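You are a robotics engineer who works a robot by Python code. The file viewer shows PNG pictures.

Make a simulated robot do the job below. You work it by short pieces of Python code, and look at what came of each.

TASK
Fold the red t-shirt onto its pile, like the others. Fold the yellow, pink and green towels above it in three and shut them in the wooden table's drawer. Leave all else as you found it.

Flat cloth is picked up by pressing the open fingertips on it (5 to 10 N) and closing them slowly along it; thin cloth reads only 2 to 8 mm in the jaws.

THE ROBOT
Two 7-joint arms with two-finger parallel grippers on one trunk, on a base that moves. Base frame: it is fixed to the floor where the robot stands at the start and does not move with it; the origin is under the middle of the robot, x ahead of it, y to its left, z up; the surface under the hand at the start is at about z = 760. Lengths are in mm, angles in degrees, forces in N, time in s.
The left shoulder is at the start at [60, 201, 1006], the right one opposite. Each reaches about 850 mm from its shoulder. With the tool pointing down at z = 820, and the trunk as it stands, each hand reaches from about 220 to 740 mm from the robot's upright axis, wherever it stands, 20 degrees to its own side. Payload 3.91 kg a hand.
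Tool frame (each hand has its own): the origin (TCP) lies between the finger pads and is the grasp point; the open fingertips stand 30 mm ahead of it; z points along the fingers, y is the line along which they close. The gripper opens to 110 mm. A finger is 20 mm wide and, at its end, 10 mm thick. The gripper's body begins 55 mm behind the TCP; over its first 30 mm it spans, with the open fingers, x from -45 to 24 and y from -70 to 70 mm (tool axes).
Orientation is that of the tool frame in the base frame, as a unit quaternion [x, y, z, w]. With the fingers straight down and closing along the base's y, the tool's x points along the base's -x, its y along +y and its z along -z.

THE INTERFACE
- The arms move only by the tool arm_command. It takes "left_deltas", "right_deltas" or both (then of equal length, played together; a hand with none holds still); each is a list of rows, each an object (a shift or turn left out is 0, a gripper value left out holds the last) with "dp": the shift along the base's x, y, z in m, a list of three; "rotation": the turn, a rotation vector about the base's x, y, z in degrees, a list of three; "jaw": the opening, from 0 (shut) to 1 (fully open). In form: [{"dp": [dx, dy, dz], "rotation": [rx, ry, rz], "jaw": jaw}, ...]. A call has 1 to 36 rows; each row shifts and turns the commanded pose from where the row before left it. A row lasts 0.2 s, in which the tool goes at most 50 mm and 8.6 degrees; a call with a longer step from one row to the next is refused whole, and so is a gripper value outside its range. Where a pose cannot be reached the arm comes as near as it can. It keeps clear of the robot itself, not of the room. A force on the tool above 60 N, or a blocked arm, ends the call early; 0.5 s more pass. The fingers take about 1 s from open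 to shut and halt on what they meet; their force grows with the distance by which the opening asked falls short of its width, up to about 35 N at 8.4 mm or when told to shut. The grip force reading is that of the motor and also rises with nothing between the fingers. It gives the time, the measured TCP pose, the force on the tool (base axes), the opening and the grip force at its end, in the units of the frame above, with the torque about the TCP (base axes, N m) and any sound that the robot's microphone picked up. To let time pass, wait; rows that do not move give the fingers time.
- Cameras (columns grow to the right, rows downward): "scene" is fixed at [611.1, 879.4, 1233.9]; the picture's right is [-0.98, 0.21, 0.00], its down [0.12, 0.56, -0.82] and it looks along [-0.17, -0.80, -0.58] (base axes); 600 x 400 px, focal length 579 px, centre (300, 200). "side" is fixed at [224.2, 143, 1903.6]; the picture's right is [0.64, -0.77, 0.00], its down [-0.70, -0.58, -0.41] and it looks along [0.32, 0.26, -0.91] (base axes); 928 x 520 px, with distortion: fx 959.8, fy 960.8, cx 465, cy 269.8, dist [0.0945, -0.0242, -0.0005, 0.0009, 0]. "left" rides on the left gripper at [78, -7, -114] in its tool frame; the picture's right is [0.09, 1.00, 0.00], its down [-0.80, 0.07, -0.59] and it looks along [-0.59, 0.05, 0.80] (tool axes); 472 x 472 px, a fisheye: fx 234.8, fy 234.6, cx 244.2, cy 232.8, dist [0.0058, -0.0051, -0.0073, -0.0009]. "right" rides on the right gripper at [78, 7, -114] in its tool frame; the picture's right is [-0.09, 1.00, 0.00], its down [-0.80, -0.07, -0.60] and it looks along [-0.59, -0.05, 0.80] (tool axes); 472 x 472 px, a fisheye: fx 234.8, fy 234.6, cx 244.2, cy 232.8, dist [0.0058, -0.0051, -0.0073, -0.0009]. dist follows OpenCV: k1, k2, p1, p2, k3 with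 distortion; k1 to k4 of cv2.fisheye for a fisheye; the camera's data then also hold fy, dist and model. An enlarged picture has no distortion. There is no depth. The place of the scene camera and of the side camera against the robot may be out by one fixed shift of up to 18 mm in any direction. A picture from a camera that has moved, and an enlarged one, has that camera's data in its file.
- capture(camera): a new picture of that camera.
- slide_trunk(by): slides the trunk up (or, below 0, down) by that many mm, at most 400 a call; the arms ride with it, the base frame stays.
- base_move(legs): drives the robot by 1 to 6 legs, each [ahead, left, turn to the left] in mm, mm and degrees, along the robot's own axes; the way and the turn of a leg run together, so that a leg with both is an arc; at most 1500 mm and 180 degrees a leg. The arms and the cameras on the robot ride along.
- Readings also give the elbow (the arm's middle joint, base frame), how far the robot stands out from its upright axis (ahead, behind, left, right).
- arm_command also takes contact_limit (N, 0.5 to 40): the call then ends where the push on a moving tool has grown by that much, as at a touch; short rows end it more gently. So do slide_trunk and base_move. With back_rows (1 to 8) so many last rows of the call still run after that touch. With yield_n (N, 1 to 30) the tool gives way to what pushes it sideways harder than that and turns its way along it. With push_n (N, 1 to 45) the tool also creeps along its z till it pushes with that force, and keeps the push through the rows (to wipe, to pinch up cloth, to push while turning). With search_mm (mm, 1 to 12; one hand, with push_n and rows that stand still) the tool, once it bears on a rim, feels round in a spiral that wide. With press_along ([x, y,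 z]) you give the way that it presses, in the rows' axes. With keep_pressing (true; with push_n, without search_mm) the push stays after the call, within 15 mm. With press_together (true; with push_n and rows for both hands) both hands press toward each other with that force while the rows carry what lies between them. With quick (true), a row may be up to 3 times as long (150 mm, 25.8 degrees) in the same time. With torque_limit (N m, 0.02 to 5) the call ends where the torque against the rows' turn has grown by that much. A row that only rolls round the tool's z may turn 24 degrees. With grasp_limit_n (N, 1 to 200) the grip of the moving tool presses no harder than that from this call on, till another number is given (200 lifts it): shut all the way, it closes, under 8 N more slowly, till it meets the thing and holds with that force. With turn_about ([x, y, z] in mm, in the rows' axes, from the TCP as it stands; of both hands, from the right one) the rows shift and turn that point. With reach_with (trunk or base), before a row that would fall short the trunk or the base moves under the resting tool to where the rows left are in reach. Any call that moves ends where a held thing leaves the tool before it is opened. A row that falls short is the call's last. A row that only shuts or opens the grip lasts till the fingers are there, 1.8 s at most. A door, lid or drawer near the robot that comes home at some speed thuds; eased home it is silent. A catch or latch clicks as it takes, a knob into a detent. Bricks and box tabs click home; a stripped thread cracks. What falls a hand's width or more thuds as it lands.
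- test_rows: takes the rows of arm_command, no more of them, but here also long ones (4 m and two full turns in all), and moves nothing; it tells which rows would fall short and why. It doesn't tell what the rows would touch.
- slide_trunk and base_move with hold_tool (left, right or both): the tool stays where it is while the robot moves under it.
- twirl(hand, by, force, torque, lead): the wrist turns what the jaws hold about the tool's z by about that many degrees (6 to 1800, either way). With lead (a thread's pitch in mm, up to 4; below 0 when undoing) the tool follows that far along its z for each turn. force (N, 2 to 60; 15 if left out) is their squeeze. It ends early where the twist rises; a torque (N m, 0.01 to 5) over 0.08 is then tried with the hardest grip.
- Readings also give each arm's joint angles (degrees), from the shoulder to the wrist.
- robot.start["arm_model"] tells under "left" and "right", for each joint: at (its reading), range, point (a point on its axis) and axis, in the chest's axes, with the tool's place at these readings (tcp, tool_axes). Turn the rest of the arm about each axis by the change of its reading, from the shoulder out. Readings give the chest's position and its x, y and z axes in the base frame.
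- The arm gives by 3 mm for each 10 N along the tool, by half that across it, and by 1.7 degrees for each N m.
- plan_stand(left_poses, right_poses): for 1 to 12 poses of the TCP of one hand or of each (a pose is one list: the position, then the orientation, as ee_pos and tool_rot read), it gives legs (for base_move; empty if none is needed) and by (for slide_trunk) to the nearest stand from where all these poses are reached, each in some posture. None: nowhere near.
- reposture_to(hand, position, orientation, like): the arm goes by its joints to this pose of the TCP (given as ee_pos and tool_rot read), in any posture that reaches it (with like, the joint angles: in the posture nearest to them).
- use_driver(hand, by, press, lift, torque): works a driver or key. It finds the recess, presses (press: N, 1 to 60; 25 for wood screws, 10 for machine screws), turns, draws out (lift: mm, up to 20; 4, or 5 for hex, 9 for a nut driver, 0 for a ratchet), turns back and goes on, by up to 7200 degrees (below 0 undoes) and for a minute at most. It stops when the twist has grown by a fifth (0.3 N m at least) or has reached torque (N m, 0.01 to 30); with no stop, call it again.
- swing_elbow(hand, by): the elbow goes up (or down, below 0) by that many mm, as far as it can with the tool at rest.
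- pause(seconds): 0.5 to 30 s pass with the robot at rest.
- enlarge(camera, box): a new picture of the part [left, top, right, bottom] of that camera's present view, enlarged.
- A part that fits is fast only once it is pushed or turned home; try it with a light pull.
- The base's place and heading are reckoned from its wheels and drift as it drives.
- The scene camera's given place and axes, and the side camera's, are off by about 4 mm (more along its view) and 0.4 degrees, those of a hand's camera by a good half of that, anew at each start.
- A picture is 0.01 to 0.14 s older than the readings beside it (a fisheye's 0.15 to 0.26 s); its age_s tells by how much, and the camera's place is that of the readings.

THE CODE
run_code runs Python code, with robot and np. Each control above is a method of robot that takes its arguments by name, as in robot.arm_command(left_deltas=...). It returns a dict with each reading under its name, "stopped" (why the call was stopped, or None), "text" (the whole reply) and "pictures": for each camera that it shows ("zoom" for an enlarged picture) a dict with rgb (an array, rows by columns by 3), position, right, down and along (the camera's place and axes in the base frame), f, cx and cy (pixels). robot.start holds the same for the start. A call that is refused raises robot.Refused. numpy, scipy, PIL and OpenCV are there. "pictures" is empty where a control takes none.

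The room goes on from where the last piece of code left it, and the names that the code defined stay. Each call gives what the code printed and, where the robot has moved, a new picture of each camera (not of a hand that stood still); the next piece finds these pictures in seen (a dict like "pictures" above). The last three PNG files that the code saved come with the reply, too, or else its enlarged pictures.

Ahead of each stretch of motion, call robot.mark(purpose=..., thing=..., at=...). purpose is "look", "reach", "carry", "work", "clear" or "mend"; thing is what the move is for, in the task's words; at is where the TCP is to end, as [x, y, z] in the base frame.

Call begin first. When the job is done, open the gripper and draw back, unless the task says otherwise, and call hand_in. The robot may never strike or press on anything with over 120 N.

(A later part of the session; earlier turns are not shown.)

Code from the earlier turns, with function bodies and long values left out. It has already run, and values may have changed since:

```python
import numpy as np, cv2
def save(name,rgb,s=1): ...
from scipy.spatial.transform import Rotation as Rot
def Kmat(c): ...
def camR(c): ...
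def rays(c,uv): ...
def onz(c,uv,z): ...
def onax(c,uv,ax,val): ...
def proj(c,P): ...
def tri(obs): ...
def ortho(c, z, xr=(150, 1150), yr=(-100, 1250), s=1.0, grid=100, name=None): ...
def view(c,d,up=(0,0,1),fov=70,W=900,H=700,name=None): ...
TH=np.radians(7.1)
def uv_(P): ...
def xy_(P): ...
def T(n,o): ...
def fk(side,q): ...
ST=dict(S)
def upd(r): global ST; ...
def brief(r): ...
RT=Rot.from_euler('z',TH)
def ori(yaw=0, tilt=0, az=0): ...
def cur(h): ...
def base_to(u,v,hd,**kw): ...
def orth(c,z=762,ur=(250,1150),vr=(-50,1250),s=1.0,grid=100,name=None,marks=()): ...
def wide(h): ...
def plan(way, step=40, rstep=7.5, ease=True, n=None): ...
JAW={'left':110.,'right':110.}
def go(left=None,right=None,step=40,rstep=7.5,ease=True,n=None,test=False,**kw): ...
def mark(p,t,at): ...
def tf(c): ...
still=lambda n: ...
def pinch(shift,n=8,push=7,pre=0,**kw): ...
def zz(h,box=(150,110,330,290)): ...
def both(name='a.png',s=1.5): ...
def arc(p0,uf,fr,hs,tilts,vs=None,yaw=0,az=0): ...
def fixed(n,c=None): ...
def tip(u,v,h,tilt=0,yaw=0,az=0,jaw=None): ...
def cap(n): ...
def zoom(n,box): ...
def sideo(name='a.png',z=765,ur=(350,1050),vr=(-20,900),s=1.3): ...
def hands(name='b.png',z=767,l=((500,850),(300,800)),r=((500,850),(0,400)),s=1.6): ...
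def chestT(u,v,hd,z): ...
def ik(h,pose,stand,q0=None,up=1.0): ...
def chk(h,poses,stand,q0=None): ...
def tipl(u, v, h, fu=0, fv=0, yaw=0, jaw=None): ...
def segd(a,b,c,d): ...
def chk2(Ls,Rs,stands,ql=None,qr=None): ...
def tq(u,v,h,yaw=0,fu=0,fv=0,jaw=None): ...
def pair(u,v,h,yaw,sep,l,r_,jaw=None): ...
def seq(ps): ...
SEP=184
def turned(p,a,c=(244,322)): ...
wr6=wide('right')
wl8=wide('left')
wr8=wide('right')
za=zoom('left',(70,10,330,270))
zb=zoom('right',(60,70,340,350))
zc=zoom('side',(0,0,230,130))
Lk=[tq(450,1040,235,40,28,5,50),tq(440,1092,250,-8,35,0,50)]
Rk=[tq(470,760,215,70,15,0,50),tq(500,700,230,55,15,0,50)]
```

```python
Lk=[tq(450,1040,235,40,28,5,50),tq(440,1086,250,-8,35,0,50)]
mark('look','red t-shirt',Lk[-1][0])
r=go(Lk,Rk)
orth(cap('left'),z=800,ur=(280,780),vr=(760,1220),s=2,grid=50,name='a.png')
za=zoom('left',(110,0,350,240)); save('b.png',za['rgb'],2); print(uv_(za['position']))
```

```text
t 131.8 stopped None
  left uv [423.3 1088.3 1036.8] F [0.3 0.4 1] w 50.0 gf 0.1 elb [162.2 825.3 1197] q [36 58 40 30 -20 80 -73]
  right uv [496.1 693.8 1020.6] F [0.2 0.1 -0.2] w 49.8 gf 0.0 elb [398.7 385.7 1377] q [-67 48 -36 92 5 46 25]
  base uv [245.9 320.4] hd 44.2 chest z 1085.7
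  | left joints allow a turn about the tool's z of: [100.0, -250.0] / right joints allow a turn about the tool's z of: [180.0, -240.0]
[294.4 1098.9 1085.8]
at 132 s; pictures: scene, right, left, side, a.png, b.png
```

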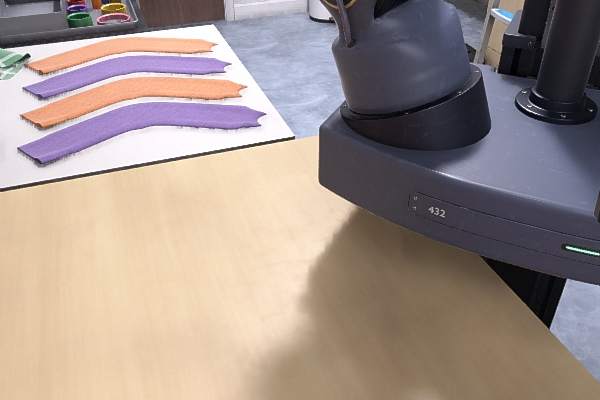

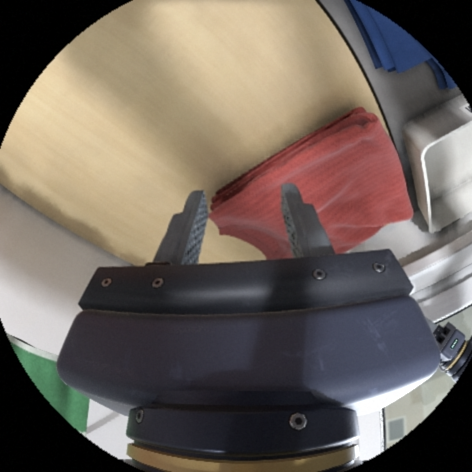

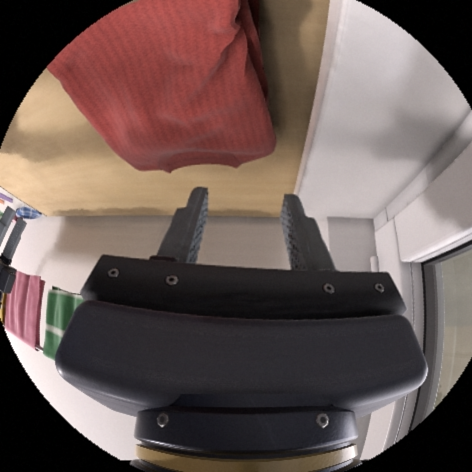

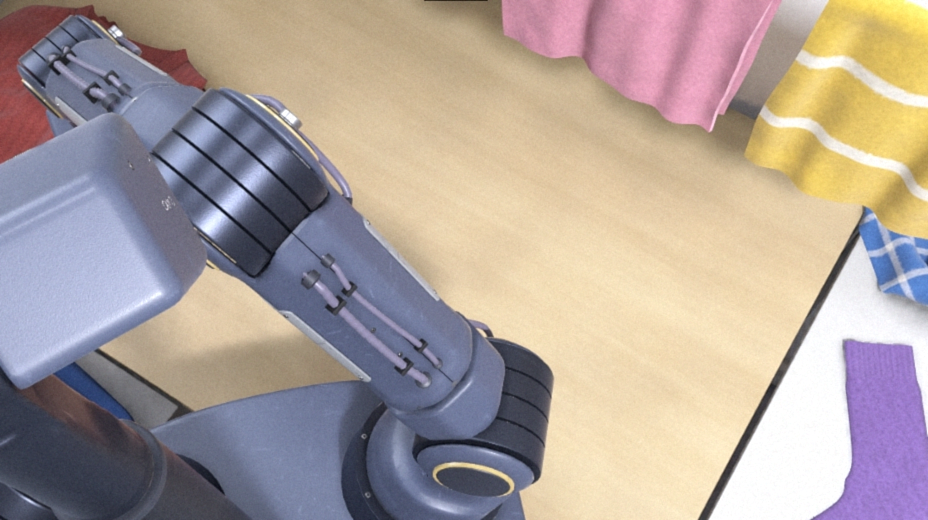

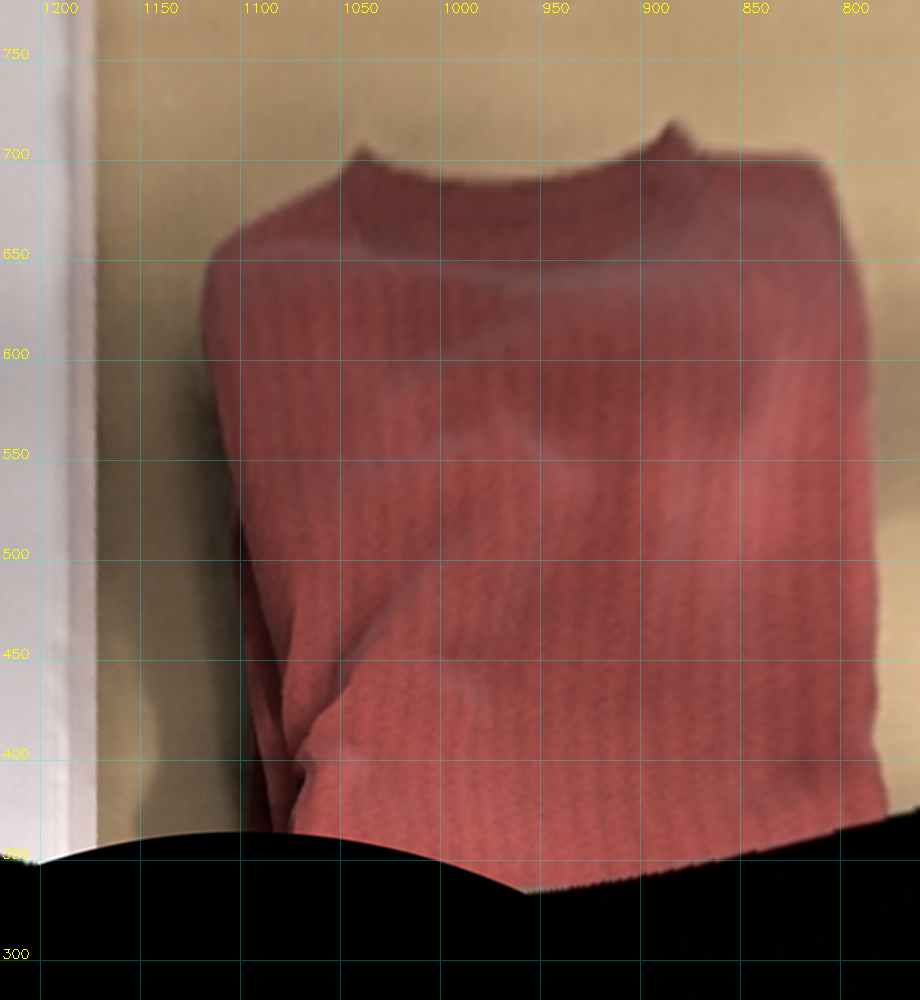

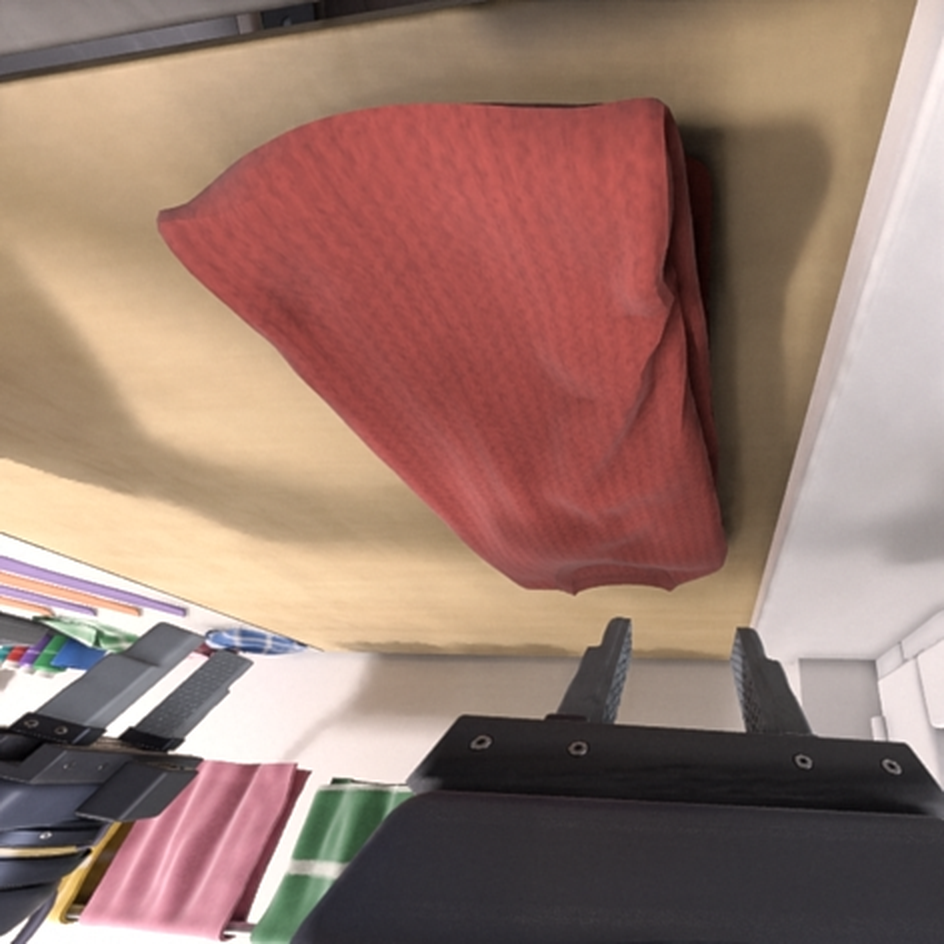

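```python
import os
print(sorted(os.listdir('.'))[-12:],len(os.listdir('.')))
orth(fixed('scene',cap('scene')),z=0,ur=(-1400,400),vr=(-1600,800),s=0.5,grid=200,name='a.png')
wr9=wide('right'); wl9=wide('left')
orth(wr9,z=0,ur=(-1400,600),vr=(-600,1400),s=0.45,grid=200,name='b.png')
orth(wr6,z=760,ur=(-1000,400),vr=(200,1400),s=0.6,grid=200,name='c.png');
```

```text
['a.png', 'b.png', 'c.png', 'left.png', 'now.json', 'o1.png', 'o2.png', 'o3.png', 'pics', 'printed.txt', 'right.png', 'side.png'] 16
at 132 s; pictures: a.png, b.png, c.png
```

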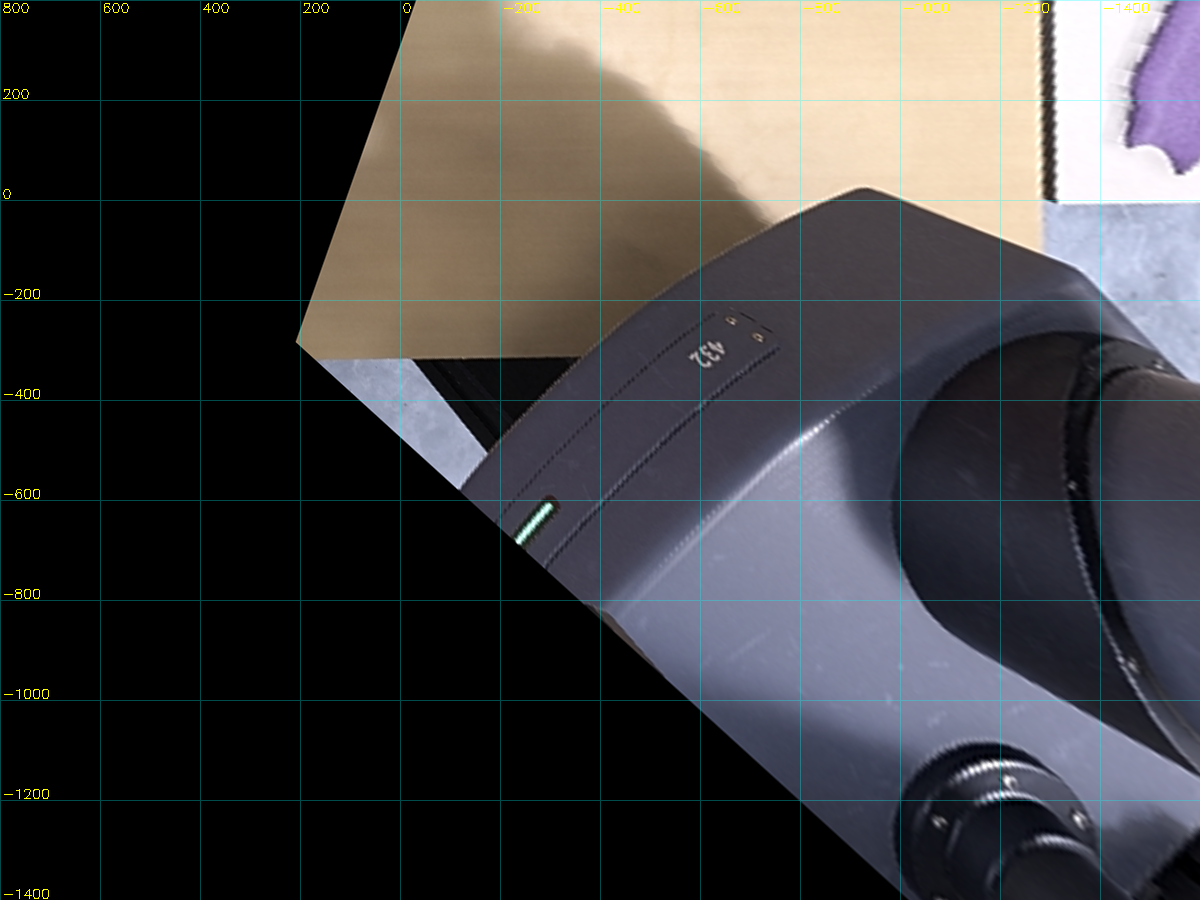

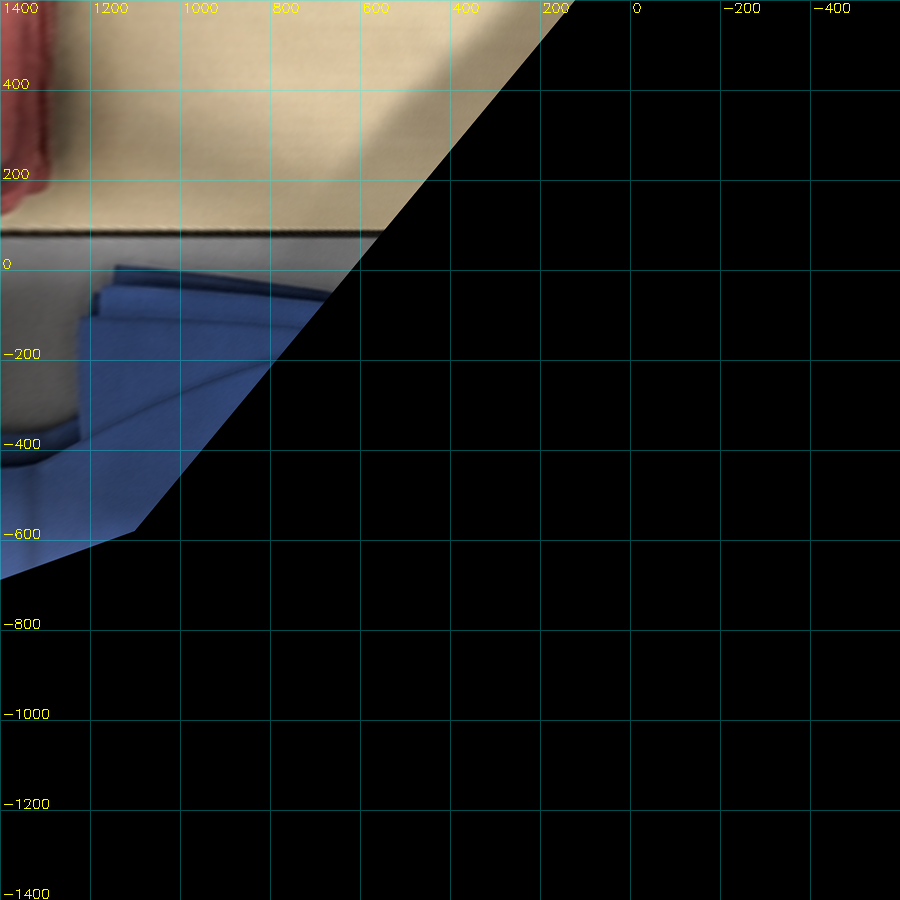

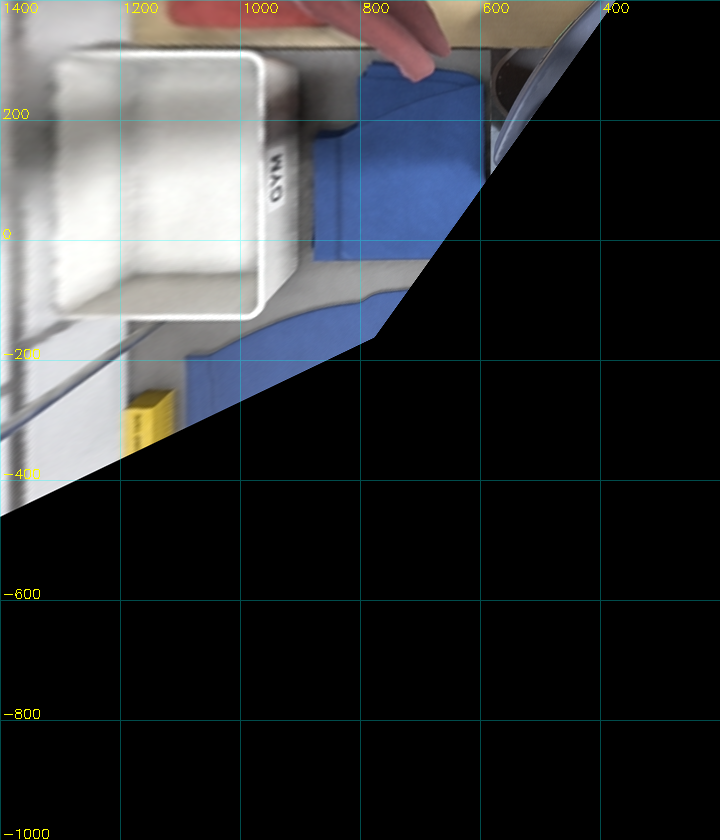

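```python
def stand():
    b=ST['robot x, y, heading']; p=uv_(np.array([b[0],b[1],0.])); return p[0],p[1],b[2]-np.degrees(TH),ST['chest position'][2]
YAW={'left':-90,'right':90}
def tw(h,u,v,z,pitch,jaw=None,yaw=0):
    R=RT*Rot.from_euler('z',yaw,degrees=True)*RT.inv()*ori(YAW[h],pitch,0); d=uv_(R.apply([0,0,1.]))
    return (np.array([u,v,z],float)-30*d,R,jaw)
def rel(p,to):
    # pose p is meant for the stand 'to' (u,v,heading): the same pose, in the robot's axes, at the present stand
    s=stand(); Rz=Rot.from_euler('z',s[2]-to[2],degrees=True)
    return (Rz.apply(p[0]-np.array([to[0],to[1],0]))+np.array([s[0],s[1],0]),RT*Rz*RT.inv()*p[1],p[2])
to=(-130,320,0)
Lr=[rel(tw('left',330,560,1000,20,34),to)]; Rr=[rel(tw('right',310,130,960,20,30),to)]
chk2(Lr,Rr,stand()); go(Lr,Rr,test=True)
mark('reach',"wooden table's drawer",(280,287,760))
r=go(Lr,Rr)
r=base_to(*to)
wl10=wide('left'); wr10=wide('right'); save('a.png',np.hstack([wl10['rgb'],wr10['rgb']]),1.7)
a=orth(wl10,z=0,ur=(-1400,600),vr=(-600,1000),s=0.45,grid=200); b=orth(wr10,z=0,ur=(-1400,600),vr=(-600,1000),s=0.45,grid=200); save('b.png',np.hstack([a,b]))
```

```text
err 0 0 gap 403 (np.int64(0), np.int64(0)) Lelb [91 674 1373] Lwr [351 757 1221] Relb [532 246 1406] Rwr [636 435 1181] qL [34 16 42 115 -48 43 -56] qR [-34 20 -29 122 -29 25 -62]
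12 rows: every row is in reach
t 135.1 stopped None
  left uv [401.2 806.2 1029.2] F [1 0.3 0.6] w 34.0 gf 0.1 elb [92.5 668.7 1377] q [32 15 39 115 -46 43 -57]
  right uv [686.4 483.6 988.6] F [-0.2 -0.1 -0.3] w 29.8 gf 0.0 elb [530.3 244.3 1406] q [-34 19 -29 122 -30 25 -61]
  base uv [245.9 320.4] hd 44.2 chest z 1085.3
  | left joints allow a turn about the tool's z of: [130.0, -240.0] / right joints allow a turn about the tool's z of: [320.0, -130.0]
leg [-357.2 144.6 -44.2]
t 137.6 stopped None
  left uv [321.5 556.5 1028.1] F [1.1 -0.6 0.6] w 34.0 gf 0.1 elb [4 671.6 1376] q [32 15 38 115 -47 43 -57]
  right uv [304 126.2 988.3] F [-0.2 0 0] w 29.8 gf 0.0 elb [24.8 61.4 1406] q [-33 19 -29 122 -30 25 -61]
  base uv [-129.4 311.4] hd 0.2 chest z 1085.3
at 138 s; pictures: scene, right, left, side, a.png, b.png
```

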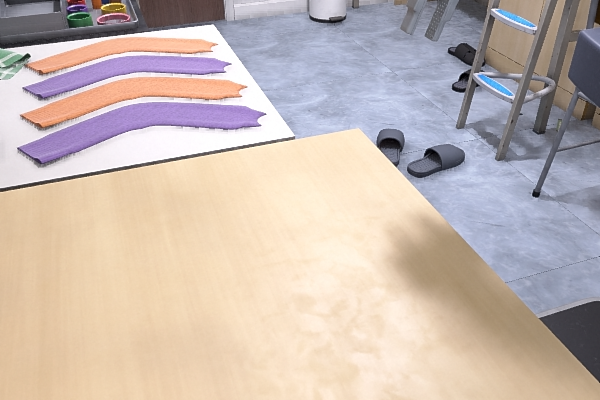

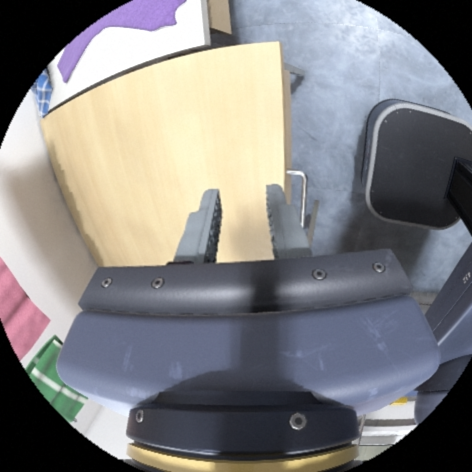

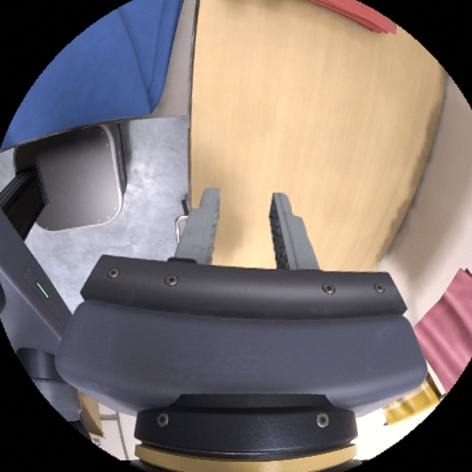

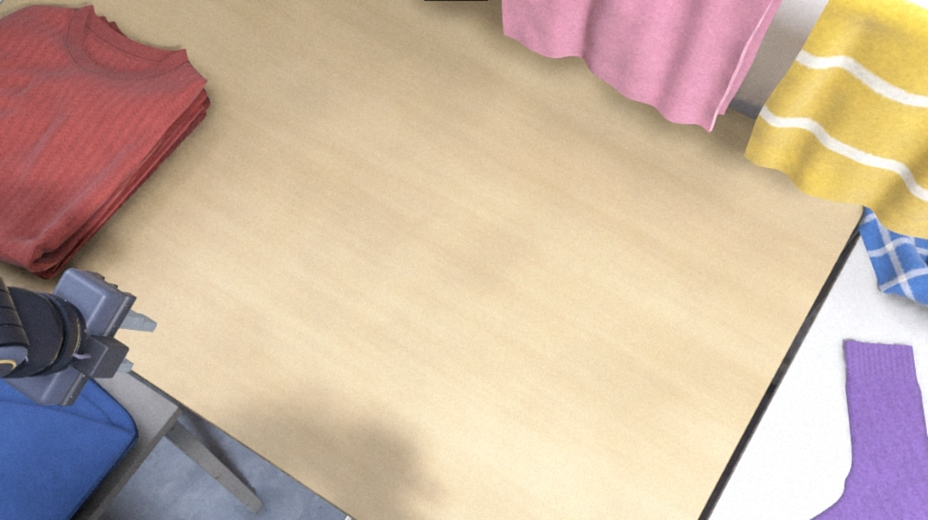

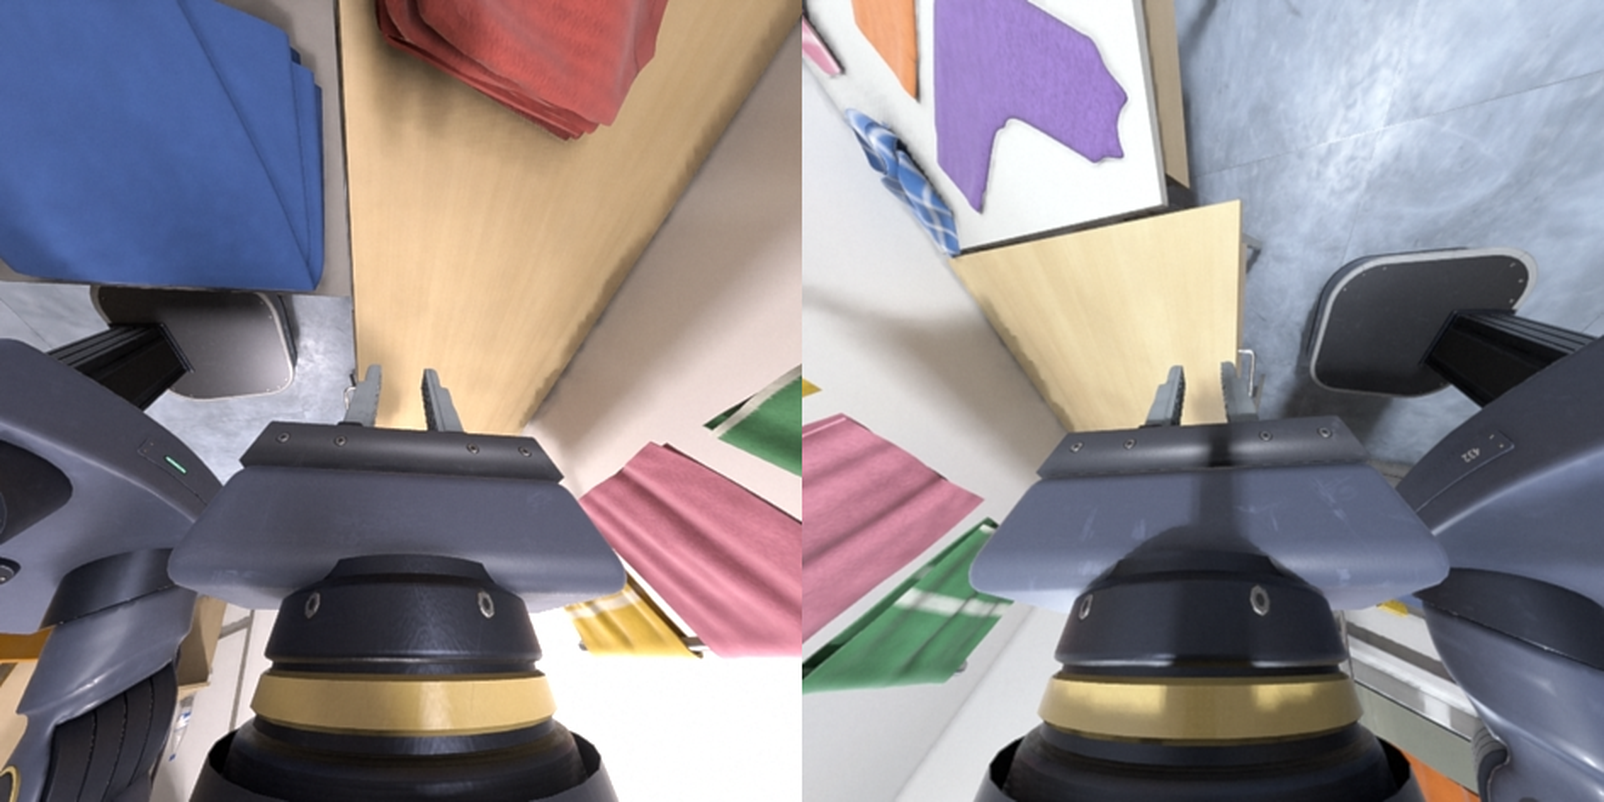

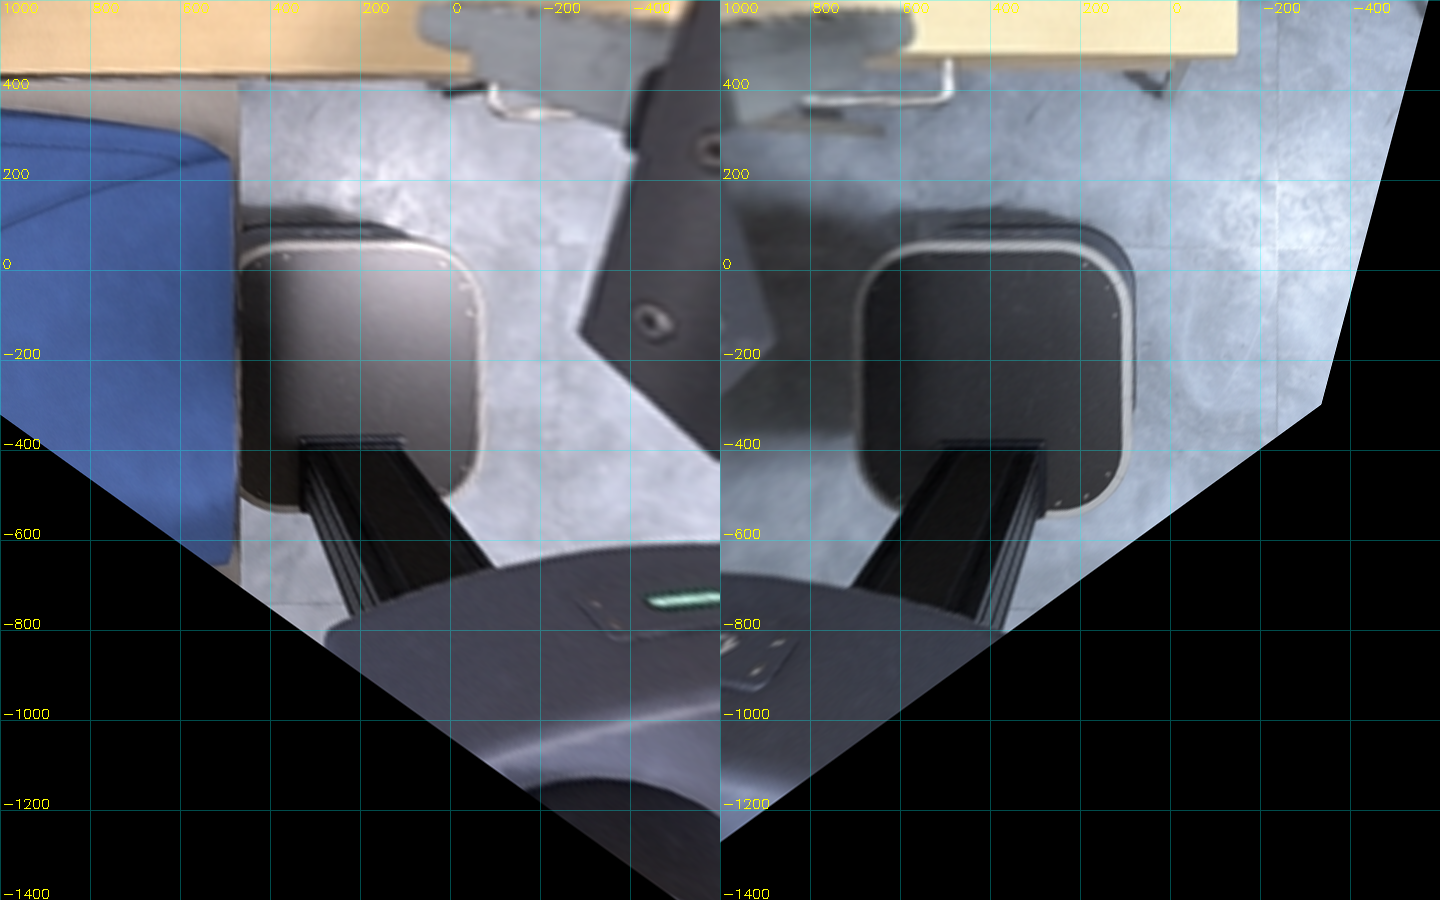

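```python
zr=zoom('right',(250,140,350,240)); zl=zoom('left',(140,180,240,280)); save('a.png',np.hstack([zl['rgb'],zr['rgb']]),1.5)
print('corner',onz(tf(cap('right')),[(282,42)],760),'side',onz(tf(cap('side')),[(178,413)],760))
mark('reach',"wooden table's drawer",(280,287,700))
r=base_to(-325,330,0)
r=go(None,[tw('right',240,250,850,22,28),tw('right',262,285,760,22,28)])
zr2=zoom('right',(130,60,370,300)); save('b.png',zr2['rgb'],2)
orth(cap('right'),z=684,ur=(200,420),vr=(150,450),s=3,grid=50,name='c.png',marks=[cur('right')[0]]);
```

```text
corner [[321.8 -9.7 760]] side [[324.3 582.7 760]]
leg [-195.6 19 -0.2]
t 139.6 stopped None
  left uv [128.3 572.7 1028.7] F [0.9 -0.5 0.8] w 34.0 gf 0.0 elb [-188.3 688.6 1377] q [32 15 39 115 -47 43 -57]
  right uv [109.1 142.5 988.9] F [-0.1 0 0] w 29.8 gf 0.0 elb [-169.6 78.6 1407] q [-34 19 -29 122 -30 26 -61]
  base uv [-320.8 332.6] hd 0.4 chest z 1085.3
t 141.9 stopped None
  left uv [128.4 573.3 1028.4] F [0.8 -0.9 0.7] w 34.0 gf 0.0 elb [-189.3 688.7 1377] q [32 15 39 115 -46 42 -57]
  right uv [250.3 285.4 787.3] F [-0.2 0 0.2] w 26.8 gf 0.1 elb [14.2 243.1 1245] q [-30 71 -23 87 -23 12 -48]
  base uv [-320.8 332.5] hd 0.4 chest z 1085.3
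  | right joints allow a turn about the tool's z of: [290.0, -160.0]
at 142 s; pictures: scene, right, left, side, a.png, b.png, c.png
```

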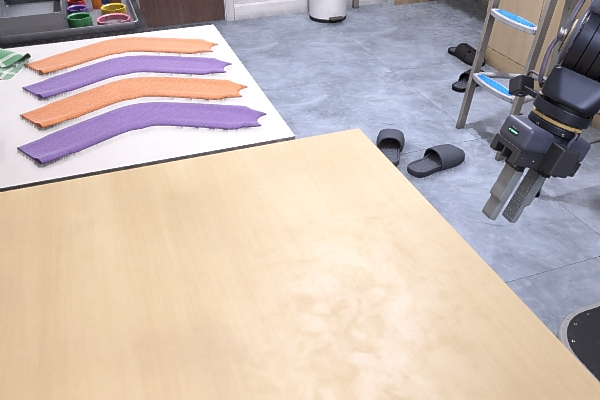

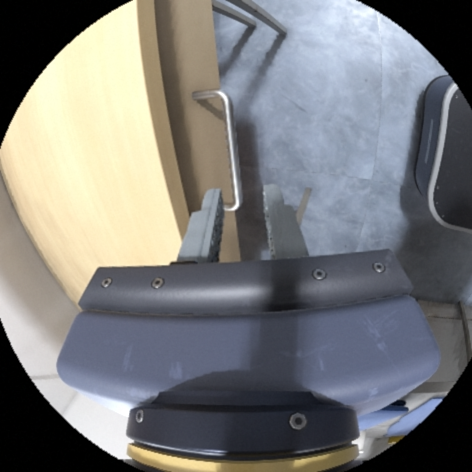

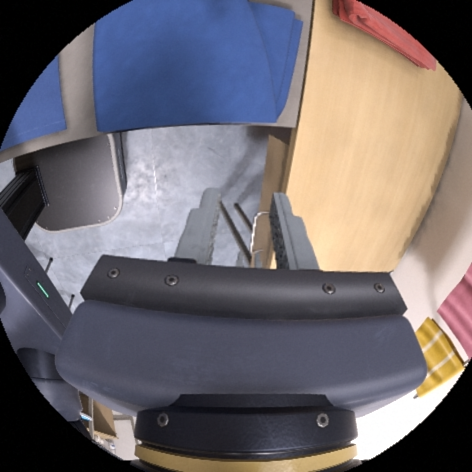

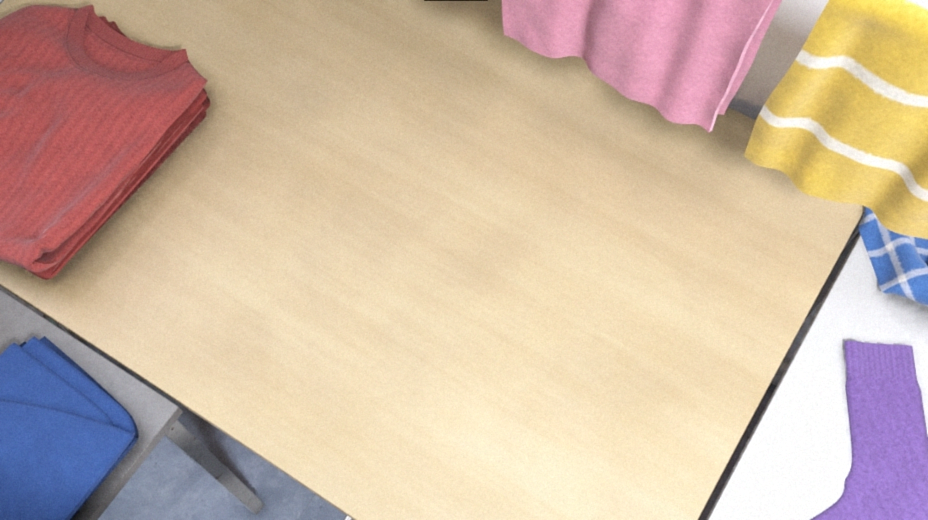

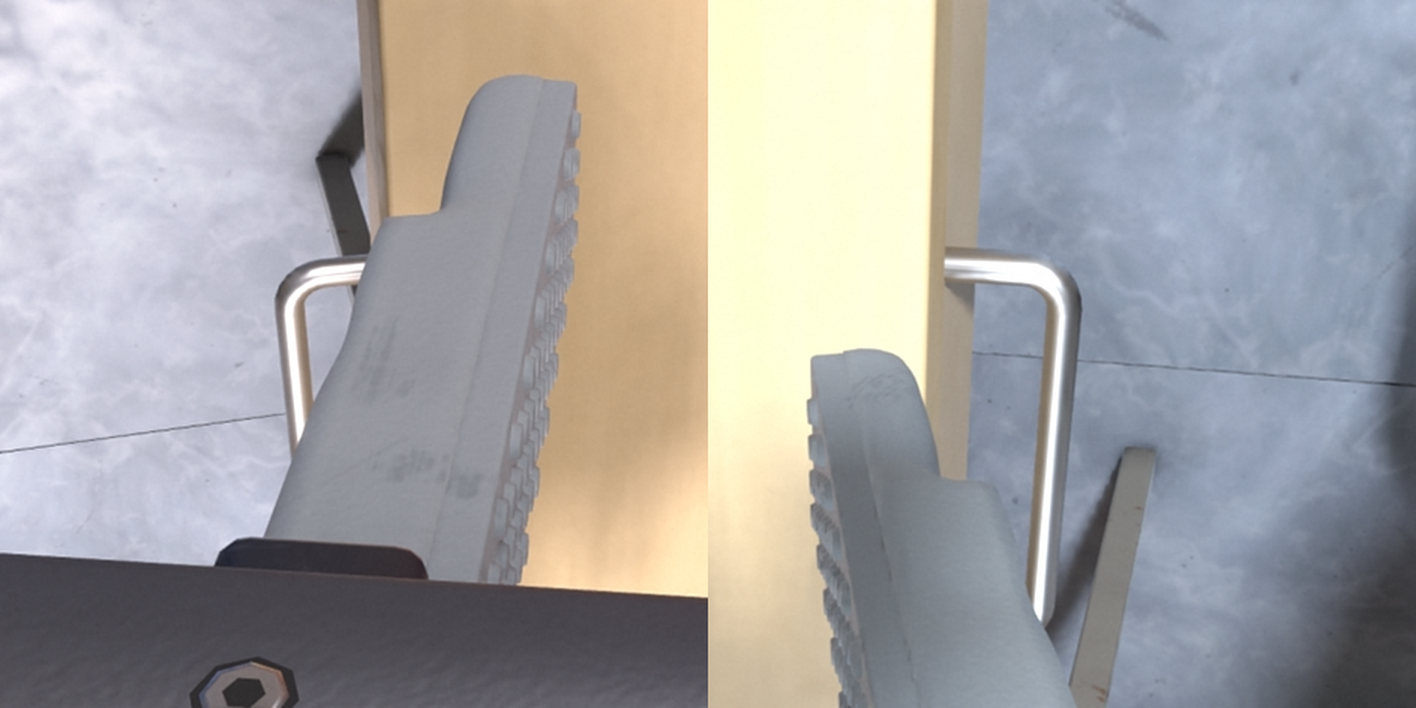

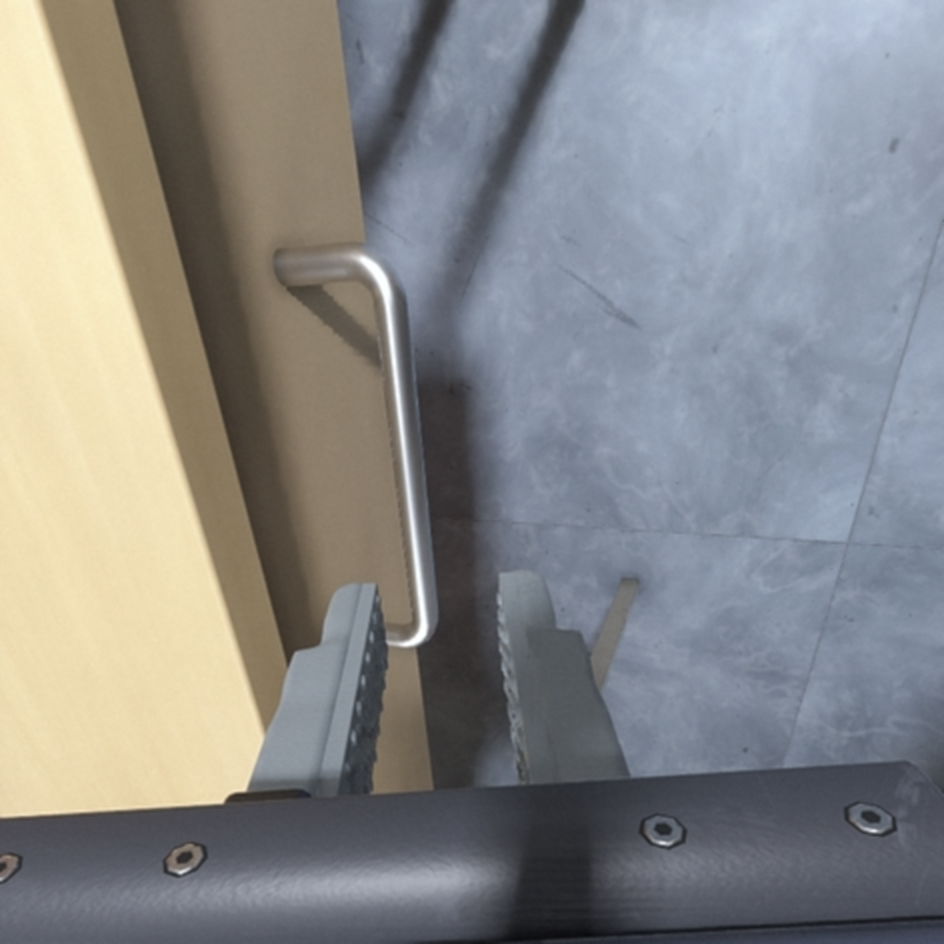

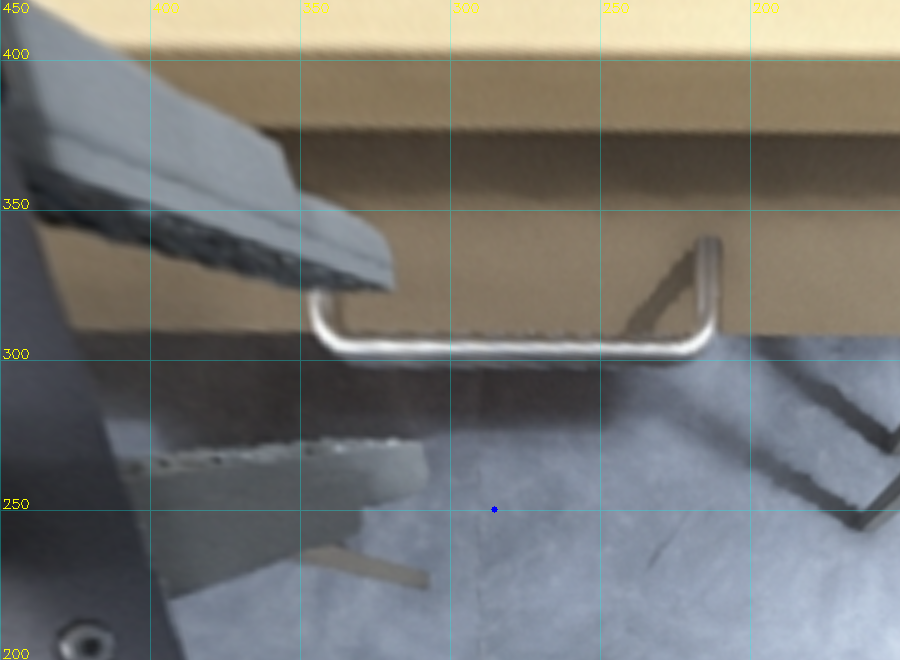

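```python
mark('reach',"wooden table's drawer",tw('right',307,279,672,22)[0])
r=go(None,[tw('right',287,280,720,22,25),tw('right',307,279,672,22,25)],step=22)
r=brief(robot.arm_command(right_deltas=[{'jaw':0.}])); JAW['right']=0.
mark('work',"wooden table's drawer",tw('right',37,279,672,22)[0])
d=xy_(np.array([-1.,0,0]))
prof=[4,8,12,15]+[17]*12+[13,9,5]
print(sum(prof))
go(None,[tw('right',37,279,672,22)],test=True)
r=brief(robot.arm_command(right_deltas=[{'dp':[float(a) for a in d*p/1000]} for p in prof[:3]]))
```

```text
t 143.5 stopped None
  left uv [128.4 573.3 1028.4] F [0.8 -0.8 0.8] w 34.0 gf 0.0 elb [-189.3 688.7 1377] q [32 15 39 115 -46 42 -57]
  right uv [296.1 278.8 700.1] F [-0.1 0 0] w 23.8 gf 0.1 elb [54 231.1 1153] q [-20 85 -20 68 -24 13 -50]
  base uv [-320.8 332.6] hd 0.4 chest z 1085.3
  | right joints allow a turn about the tool's z of: [290.0, -150.0]
t 144.3 stopped None
  left uv [128.6 573.2 1028.3] F [0.8 -0.7 0.6] w 34.0 gf 0.2 elb [-189.3 688.7 1377] q [32 15 39 115 -46 42 -57]
  right uv [297 278.3 700.6] F [2 -0.1 0.7] w 9.6 gf 35.2 elb [53.2 233.2 1153] q [-21 85 -21 69 -24 12 -50]
  base uv [-320.8 332.5] hd 0.4 chest z 1085.3
  | right joints allow a turn about the tool's z of: [290.0, -150.0]
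270
8 rows: every row is in reach
t 145.4 stopped None
  left uv [128.9 573.2 1028.3] F [1 -0.8 1] w 34.0 gf 0.1 elb [-190.4 687.8 1378] q [32 14 39 116 -46 42 -57]
  right uv [279.1 278.2 700.5] F [16.3 0.6 -0.3] w 9.6 gf 35.2 elb [45.9 247.2 1163] q [-24 84 -24 74 -24 7 -47]
  base uv [-320.6 332.6] hd 0.4 chest z 1085.3
  | right joints allow a turn about the tool's z of: [290.0, -160.0]
at 145 s; pictures: scene, right, side
```

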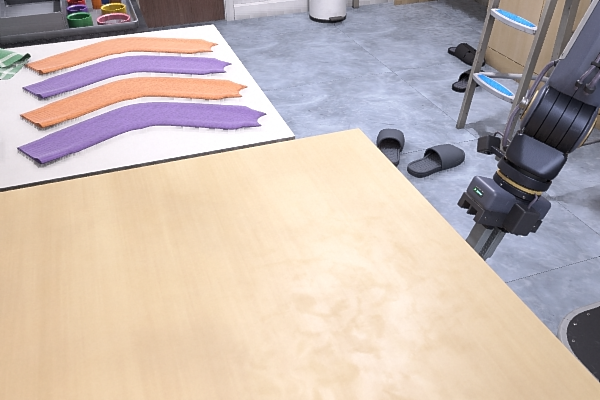

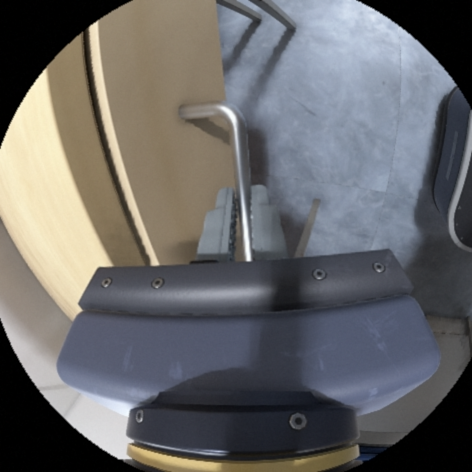

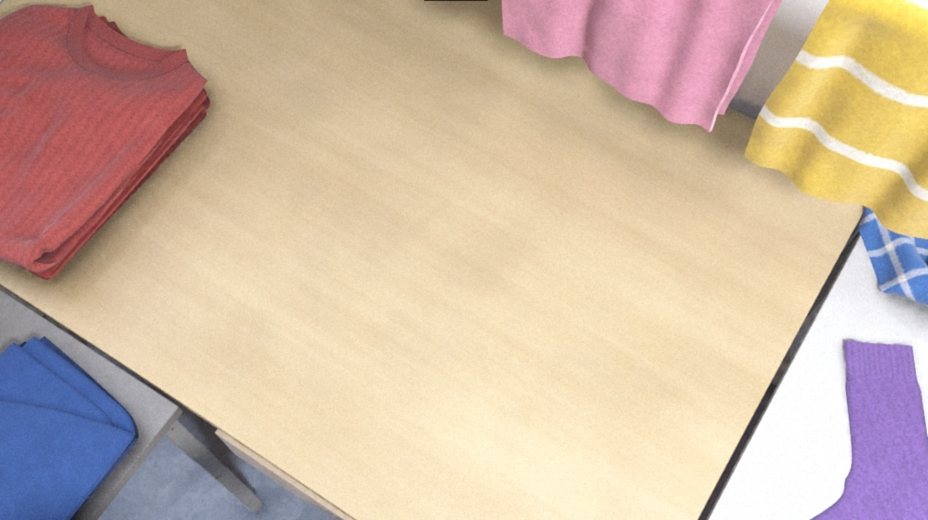

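```python
rowsu=lambda ps,sg=-1:[{'dp':[float(a) for a in xy_(np.array([sg*p,0,0.]))/1000]} for p in ps]
r=brief(robot.arm_command(right_deltas=rowsu([10,16,20,20,20,20,20,20,18,16,14,12,10,10,8,6,6,4])))
wr11=wide('right'); wl11=wide('left'); save('a.png',np.hstack([wl11['rgb'],wr11['rgb']]),1.7)
```

```text
t 149.4 stopped None
  left uv [128.8 573.4 1028.2] F [1 -0.7 1] w 34.0 gf 0.0 elb [-190.4 687.8 1377] q [32 15 39 115 -46 43 -57]
  right uv [28.6 278.4 700.7] F [15.9 -1.2 0.2] w 9.6 gf 35.3 elb [-75.5 397.4 1177] q [-56 91 -30 121 0 -30 -38]
  base uv [-320.8 332.5] hd 0.4 chest z 1084.6
  | right joints allow a turn about the tool's z of: [350.0, -70.0]
at 149 s; pictures: scene, right, side, a.png
```

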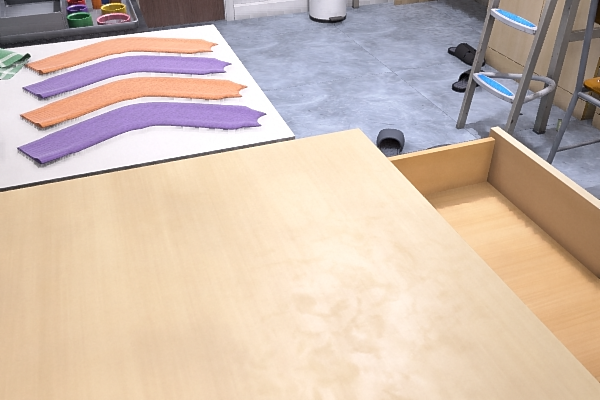

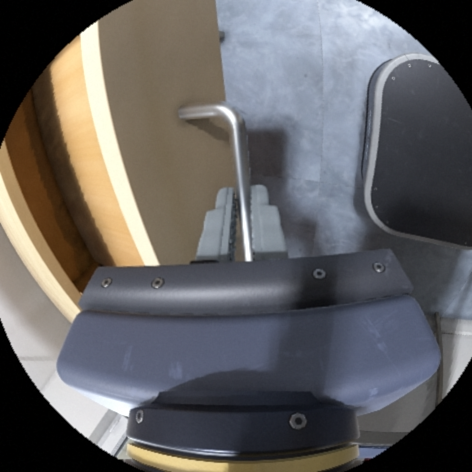

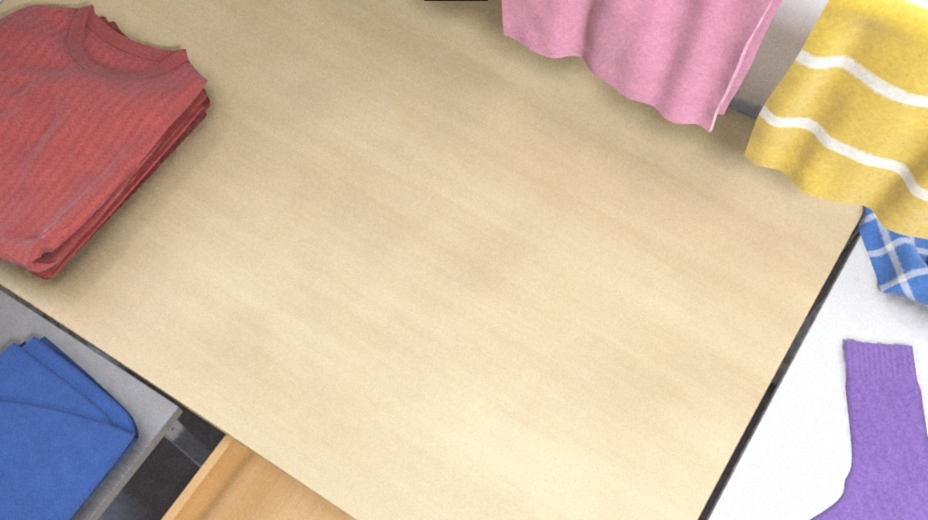

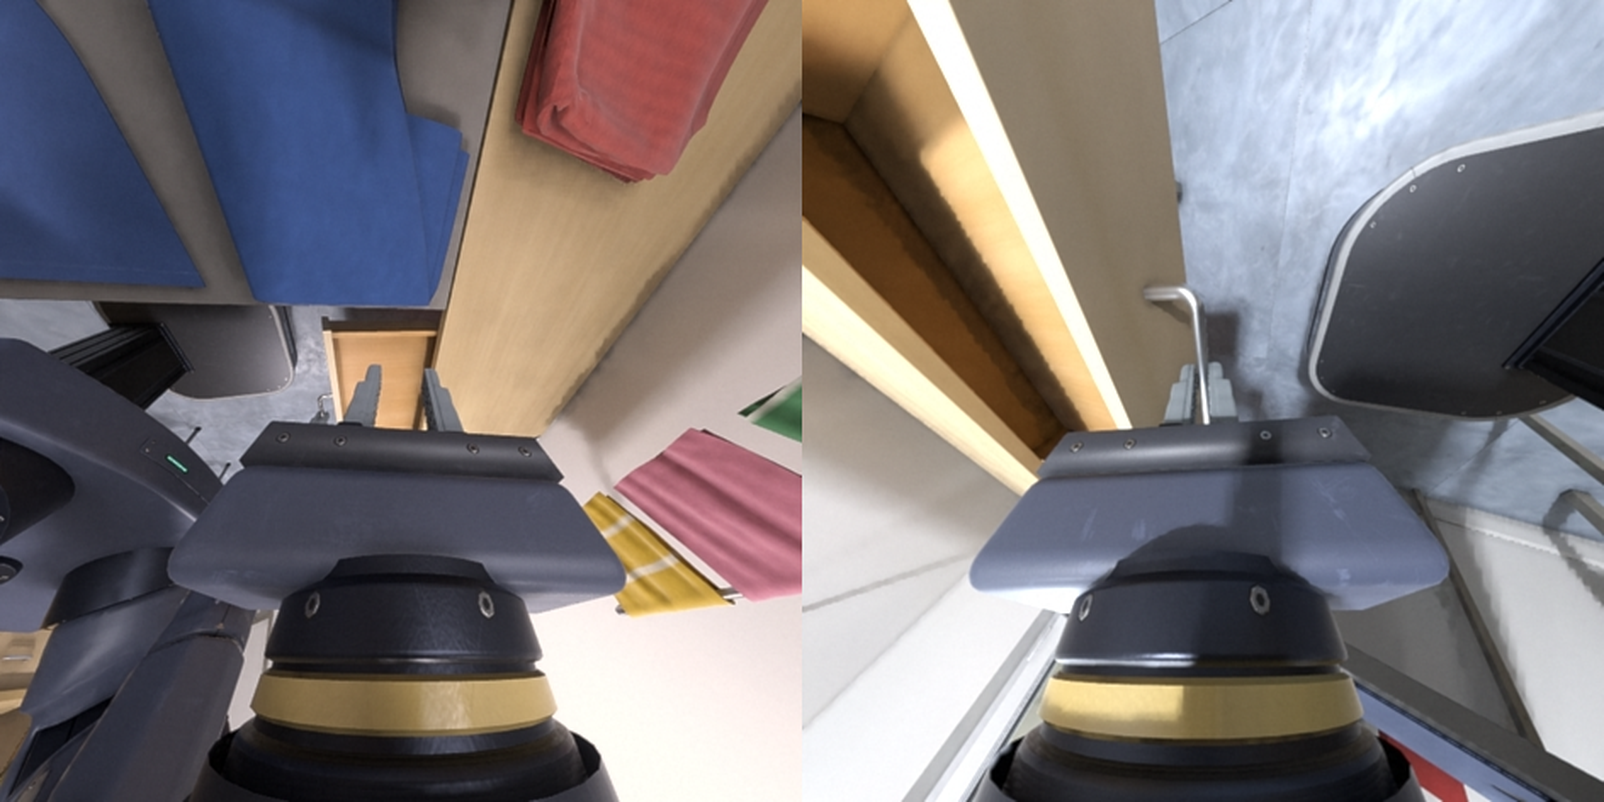

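```python
cs=tf(cap('scene')); print('table corner',onz(cs,[(359,129)],760))
zs=zoom('scene',(380,110,600,257)); save('a.png',zs['rgb'],2)
a=orth(cap('left'),z=735,ur=(-50,400),vr=(-50,620),s=1.6,grid=50,name='b.png')
for uu in(80,85,90): print(uu,onax(cs,[(494,139),(487,181),(491,128),(497,127),(600,268)],0,uu))
print('side cam left wall',onz(tf(cap('side')),[(225,435),(231,440),(160,519)],725),onz(tf(cap('side')),[(253,453),(205,519)],640))
```

```text
table corner [[327.5 1.3 760]]
80 [[80 49 719.5]
 [80 55.2 632.5]
 [80 34.8 734.7]
 [80 49.9 744.3]
 [80 337.8 653.5]]
85 [[85 54.9 723.6]
 [85 61 637.3]
 [85 40.8 738.6]
 [85 55.8 748.2]
 [85 341.4 658.1]]
90 [[90 60.8 727.6]
 [90 66.9 642]
 [90 46.8 742.6]
 [90 61.6 752]
 [90 345.1 662.6]]
side cam left wall [[336.2 530.2 725]
 [335.2 520 725]
 [216.2 530.8 725]] [[343.9 514 640]
 [244.7 512.7 640]]
at 149 s; pictures: a.png, b.png
```

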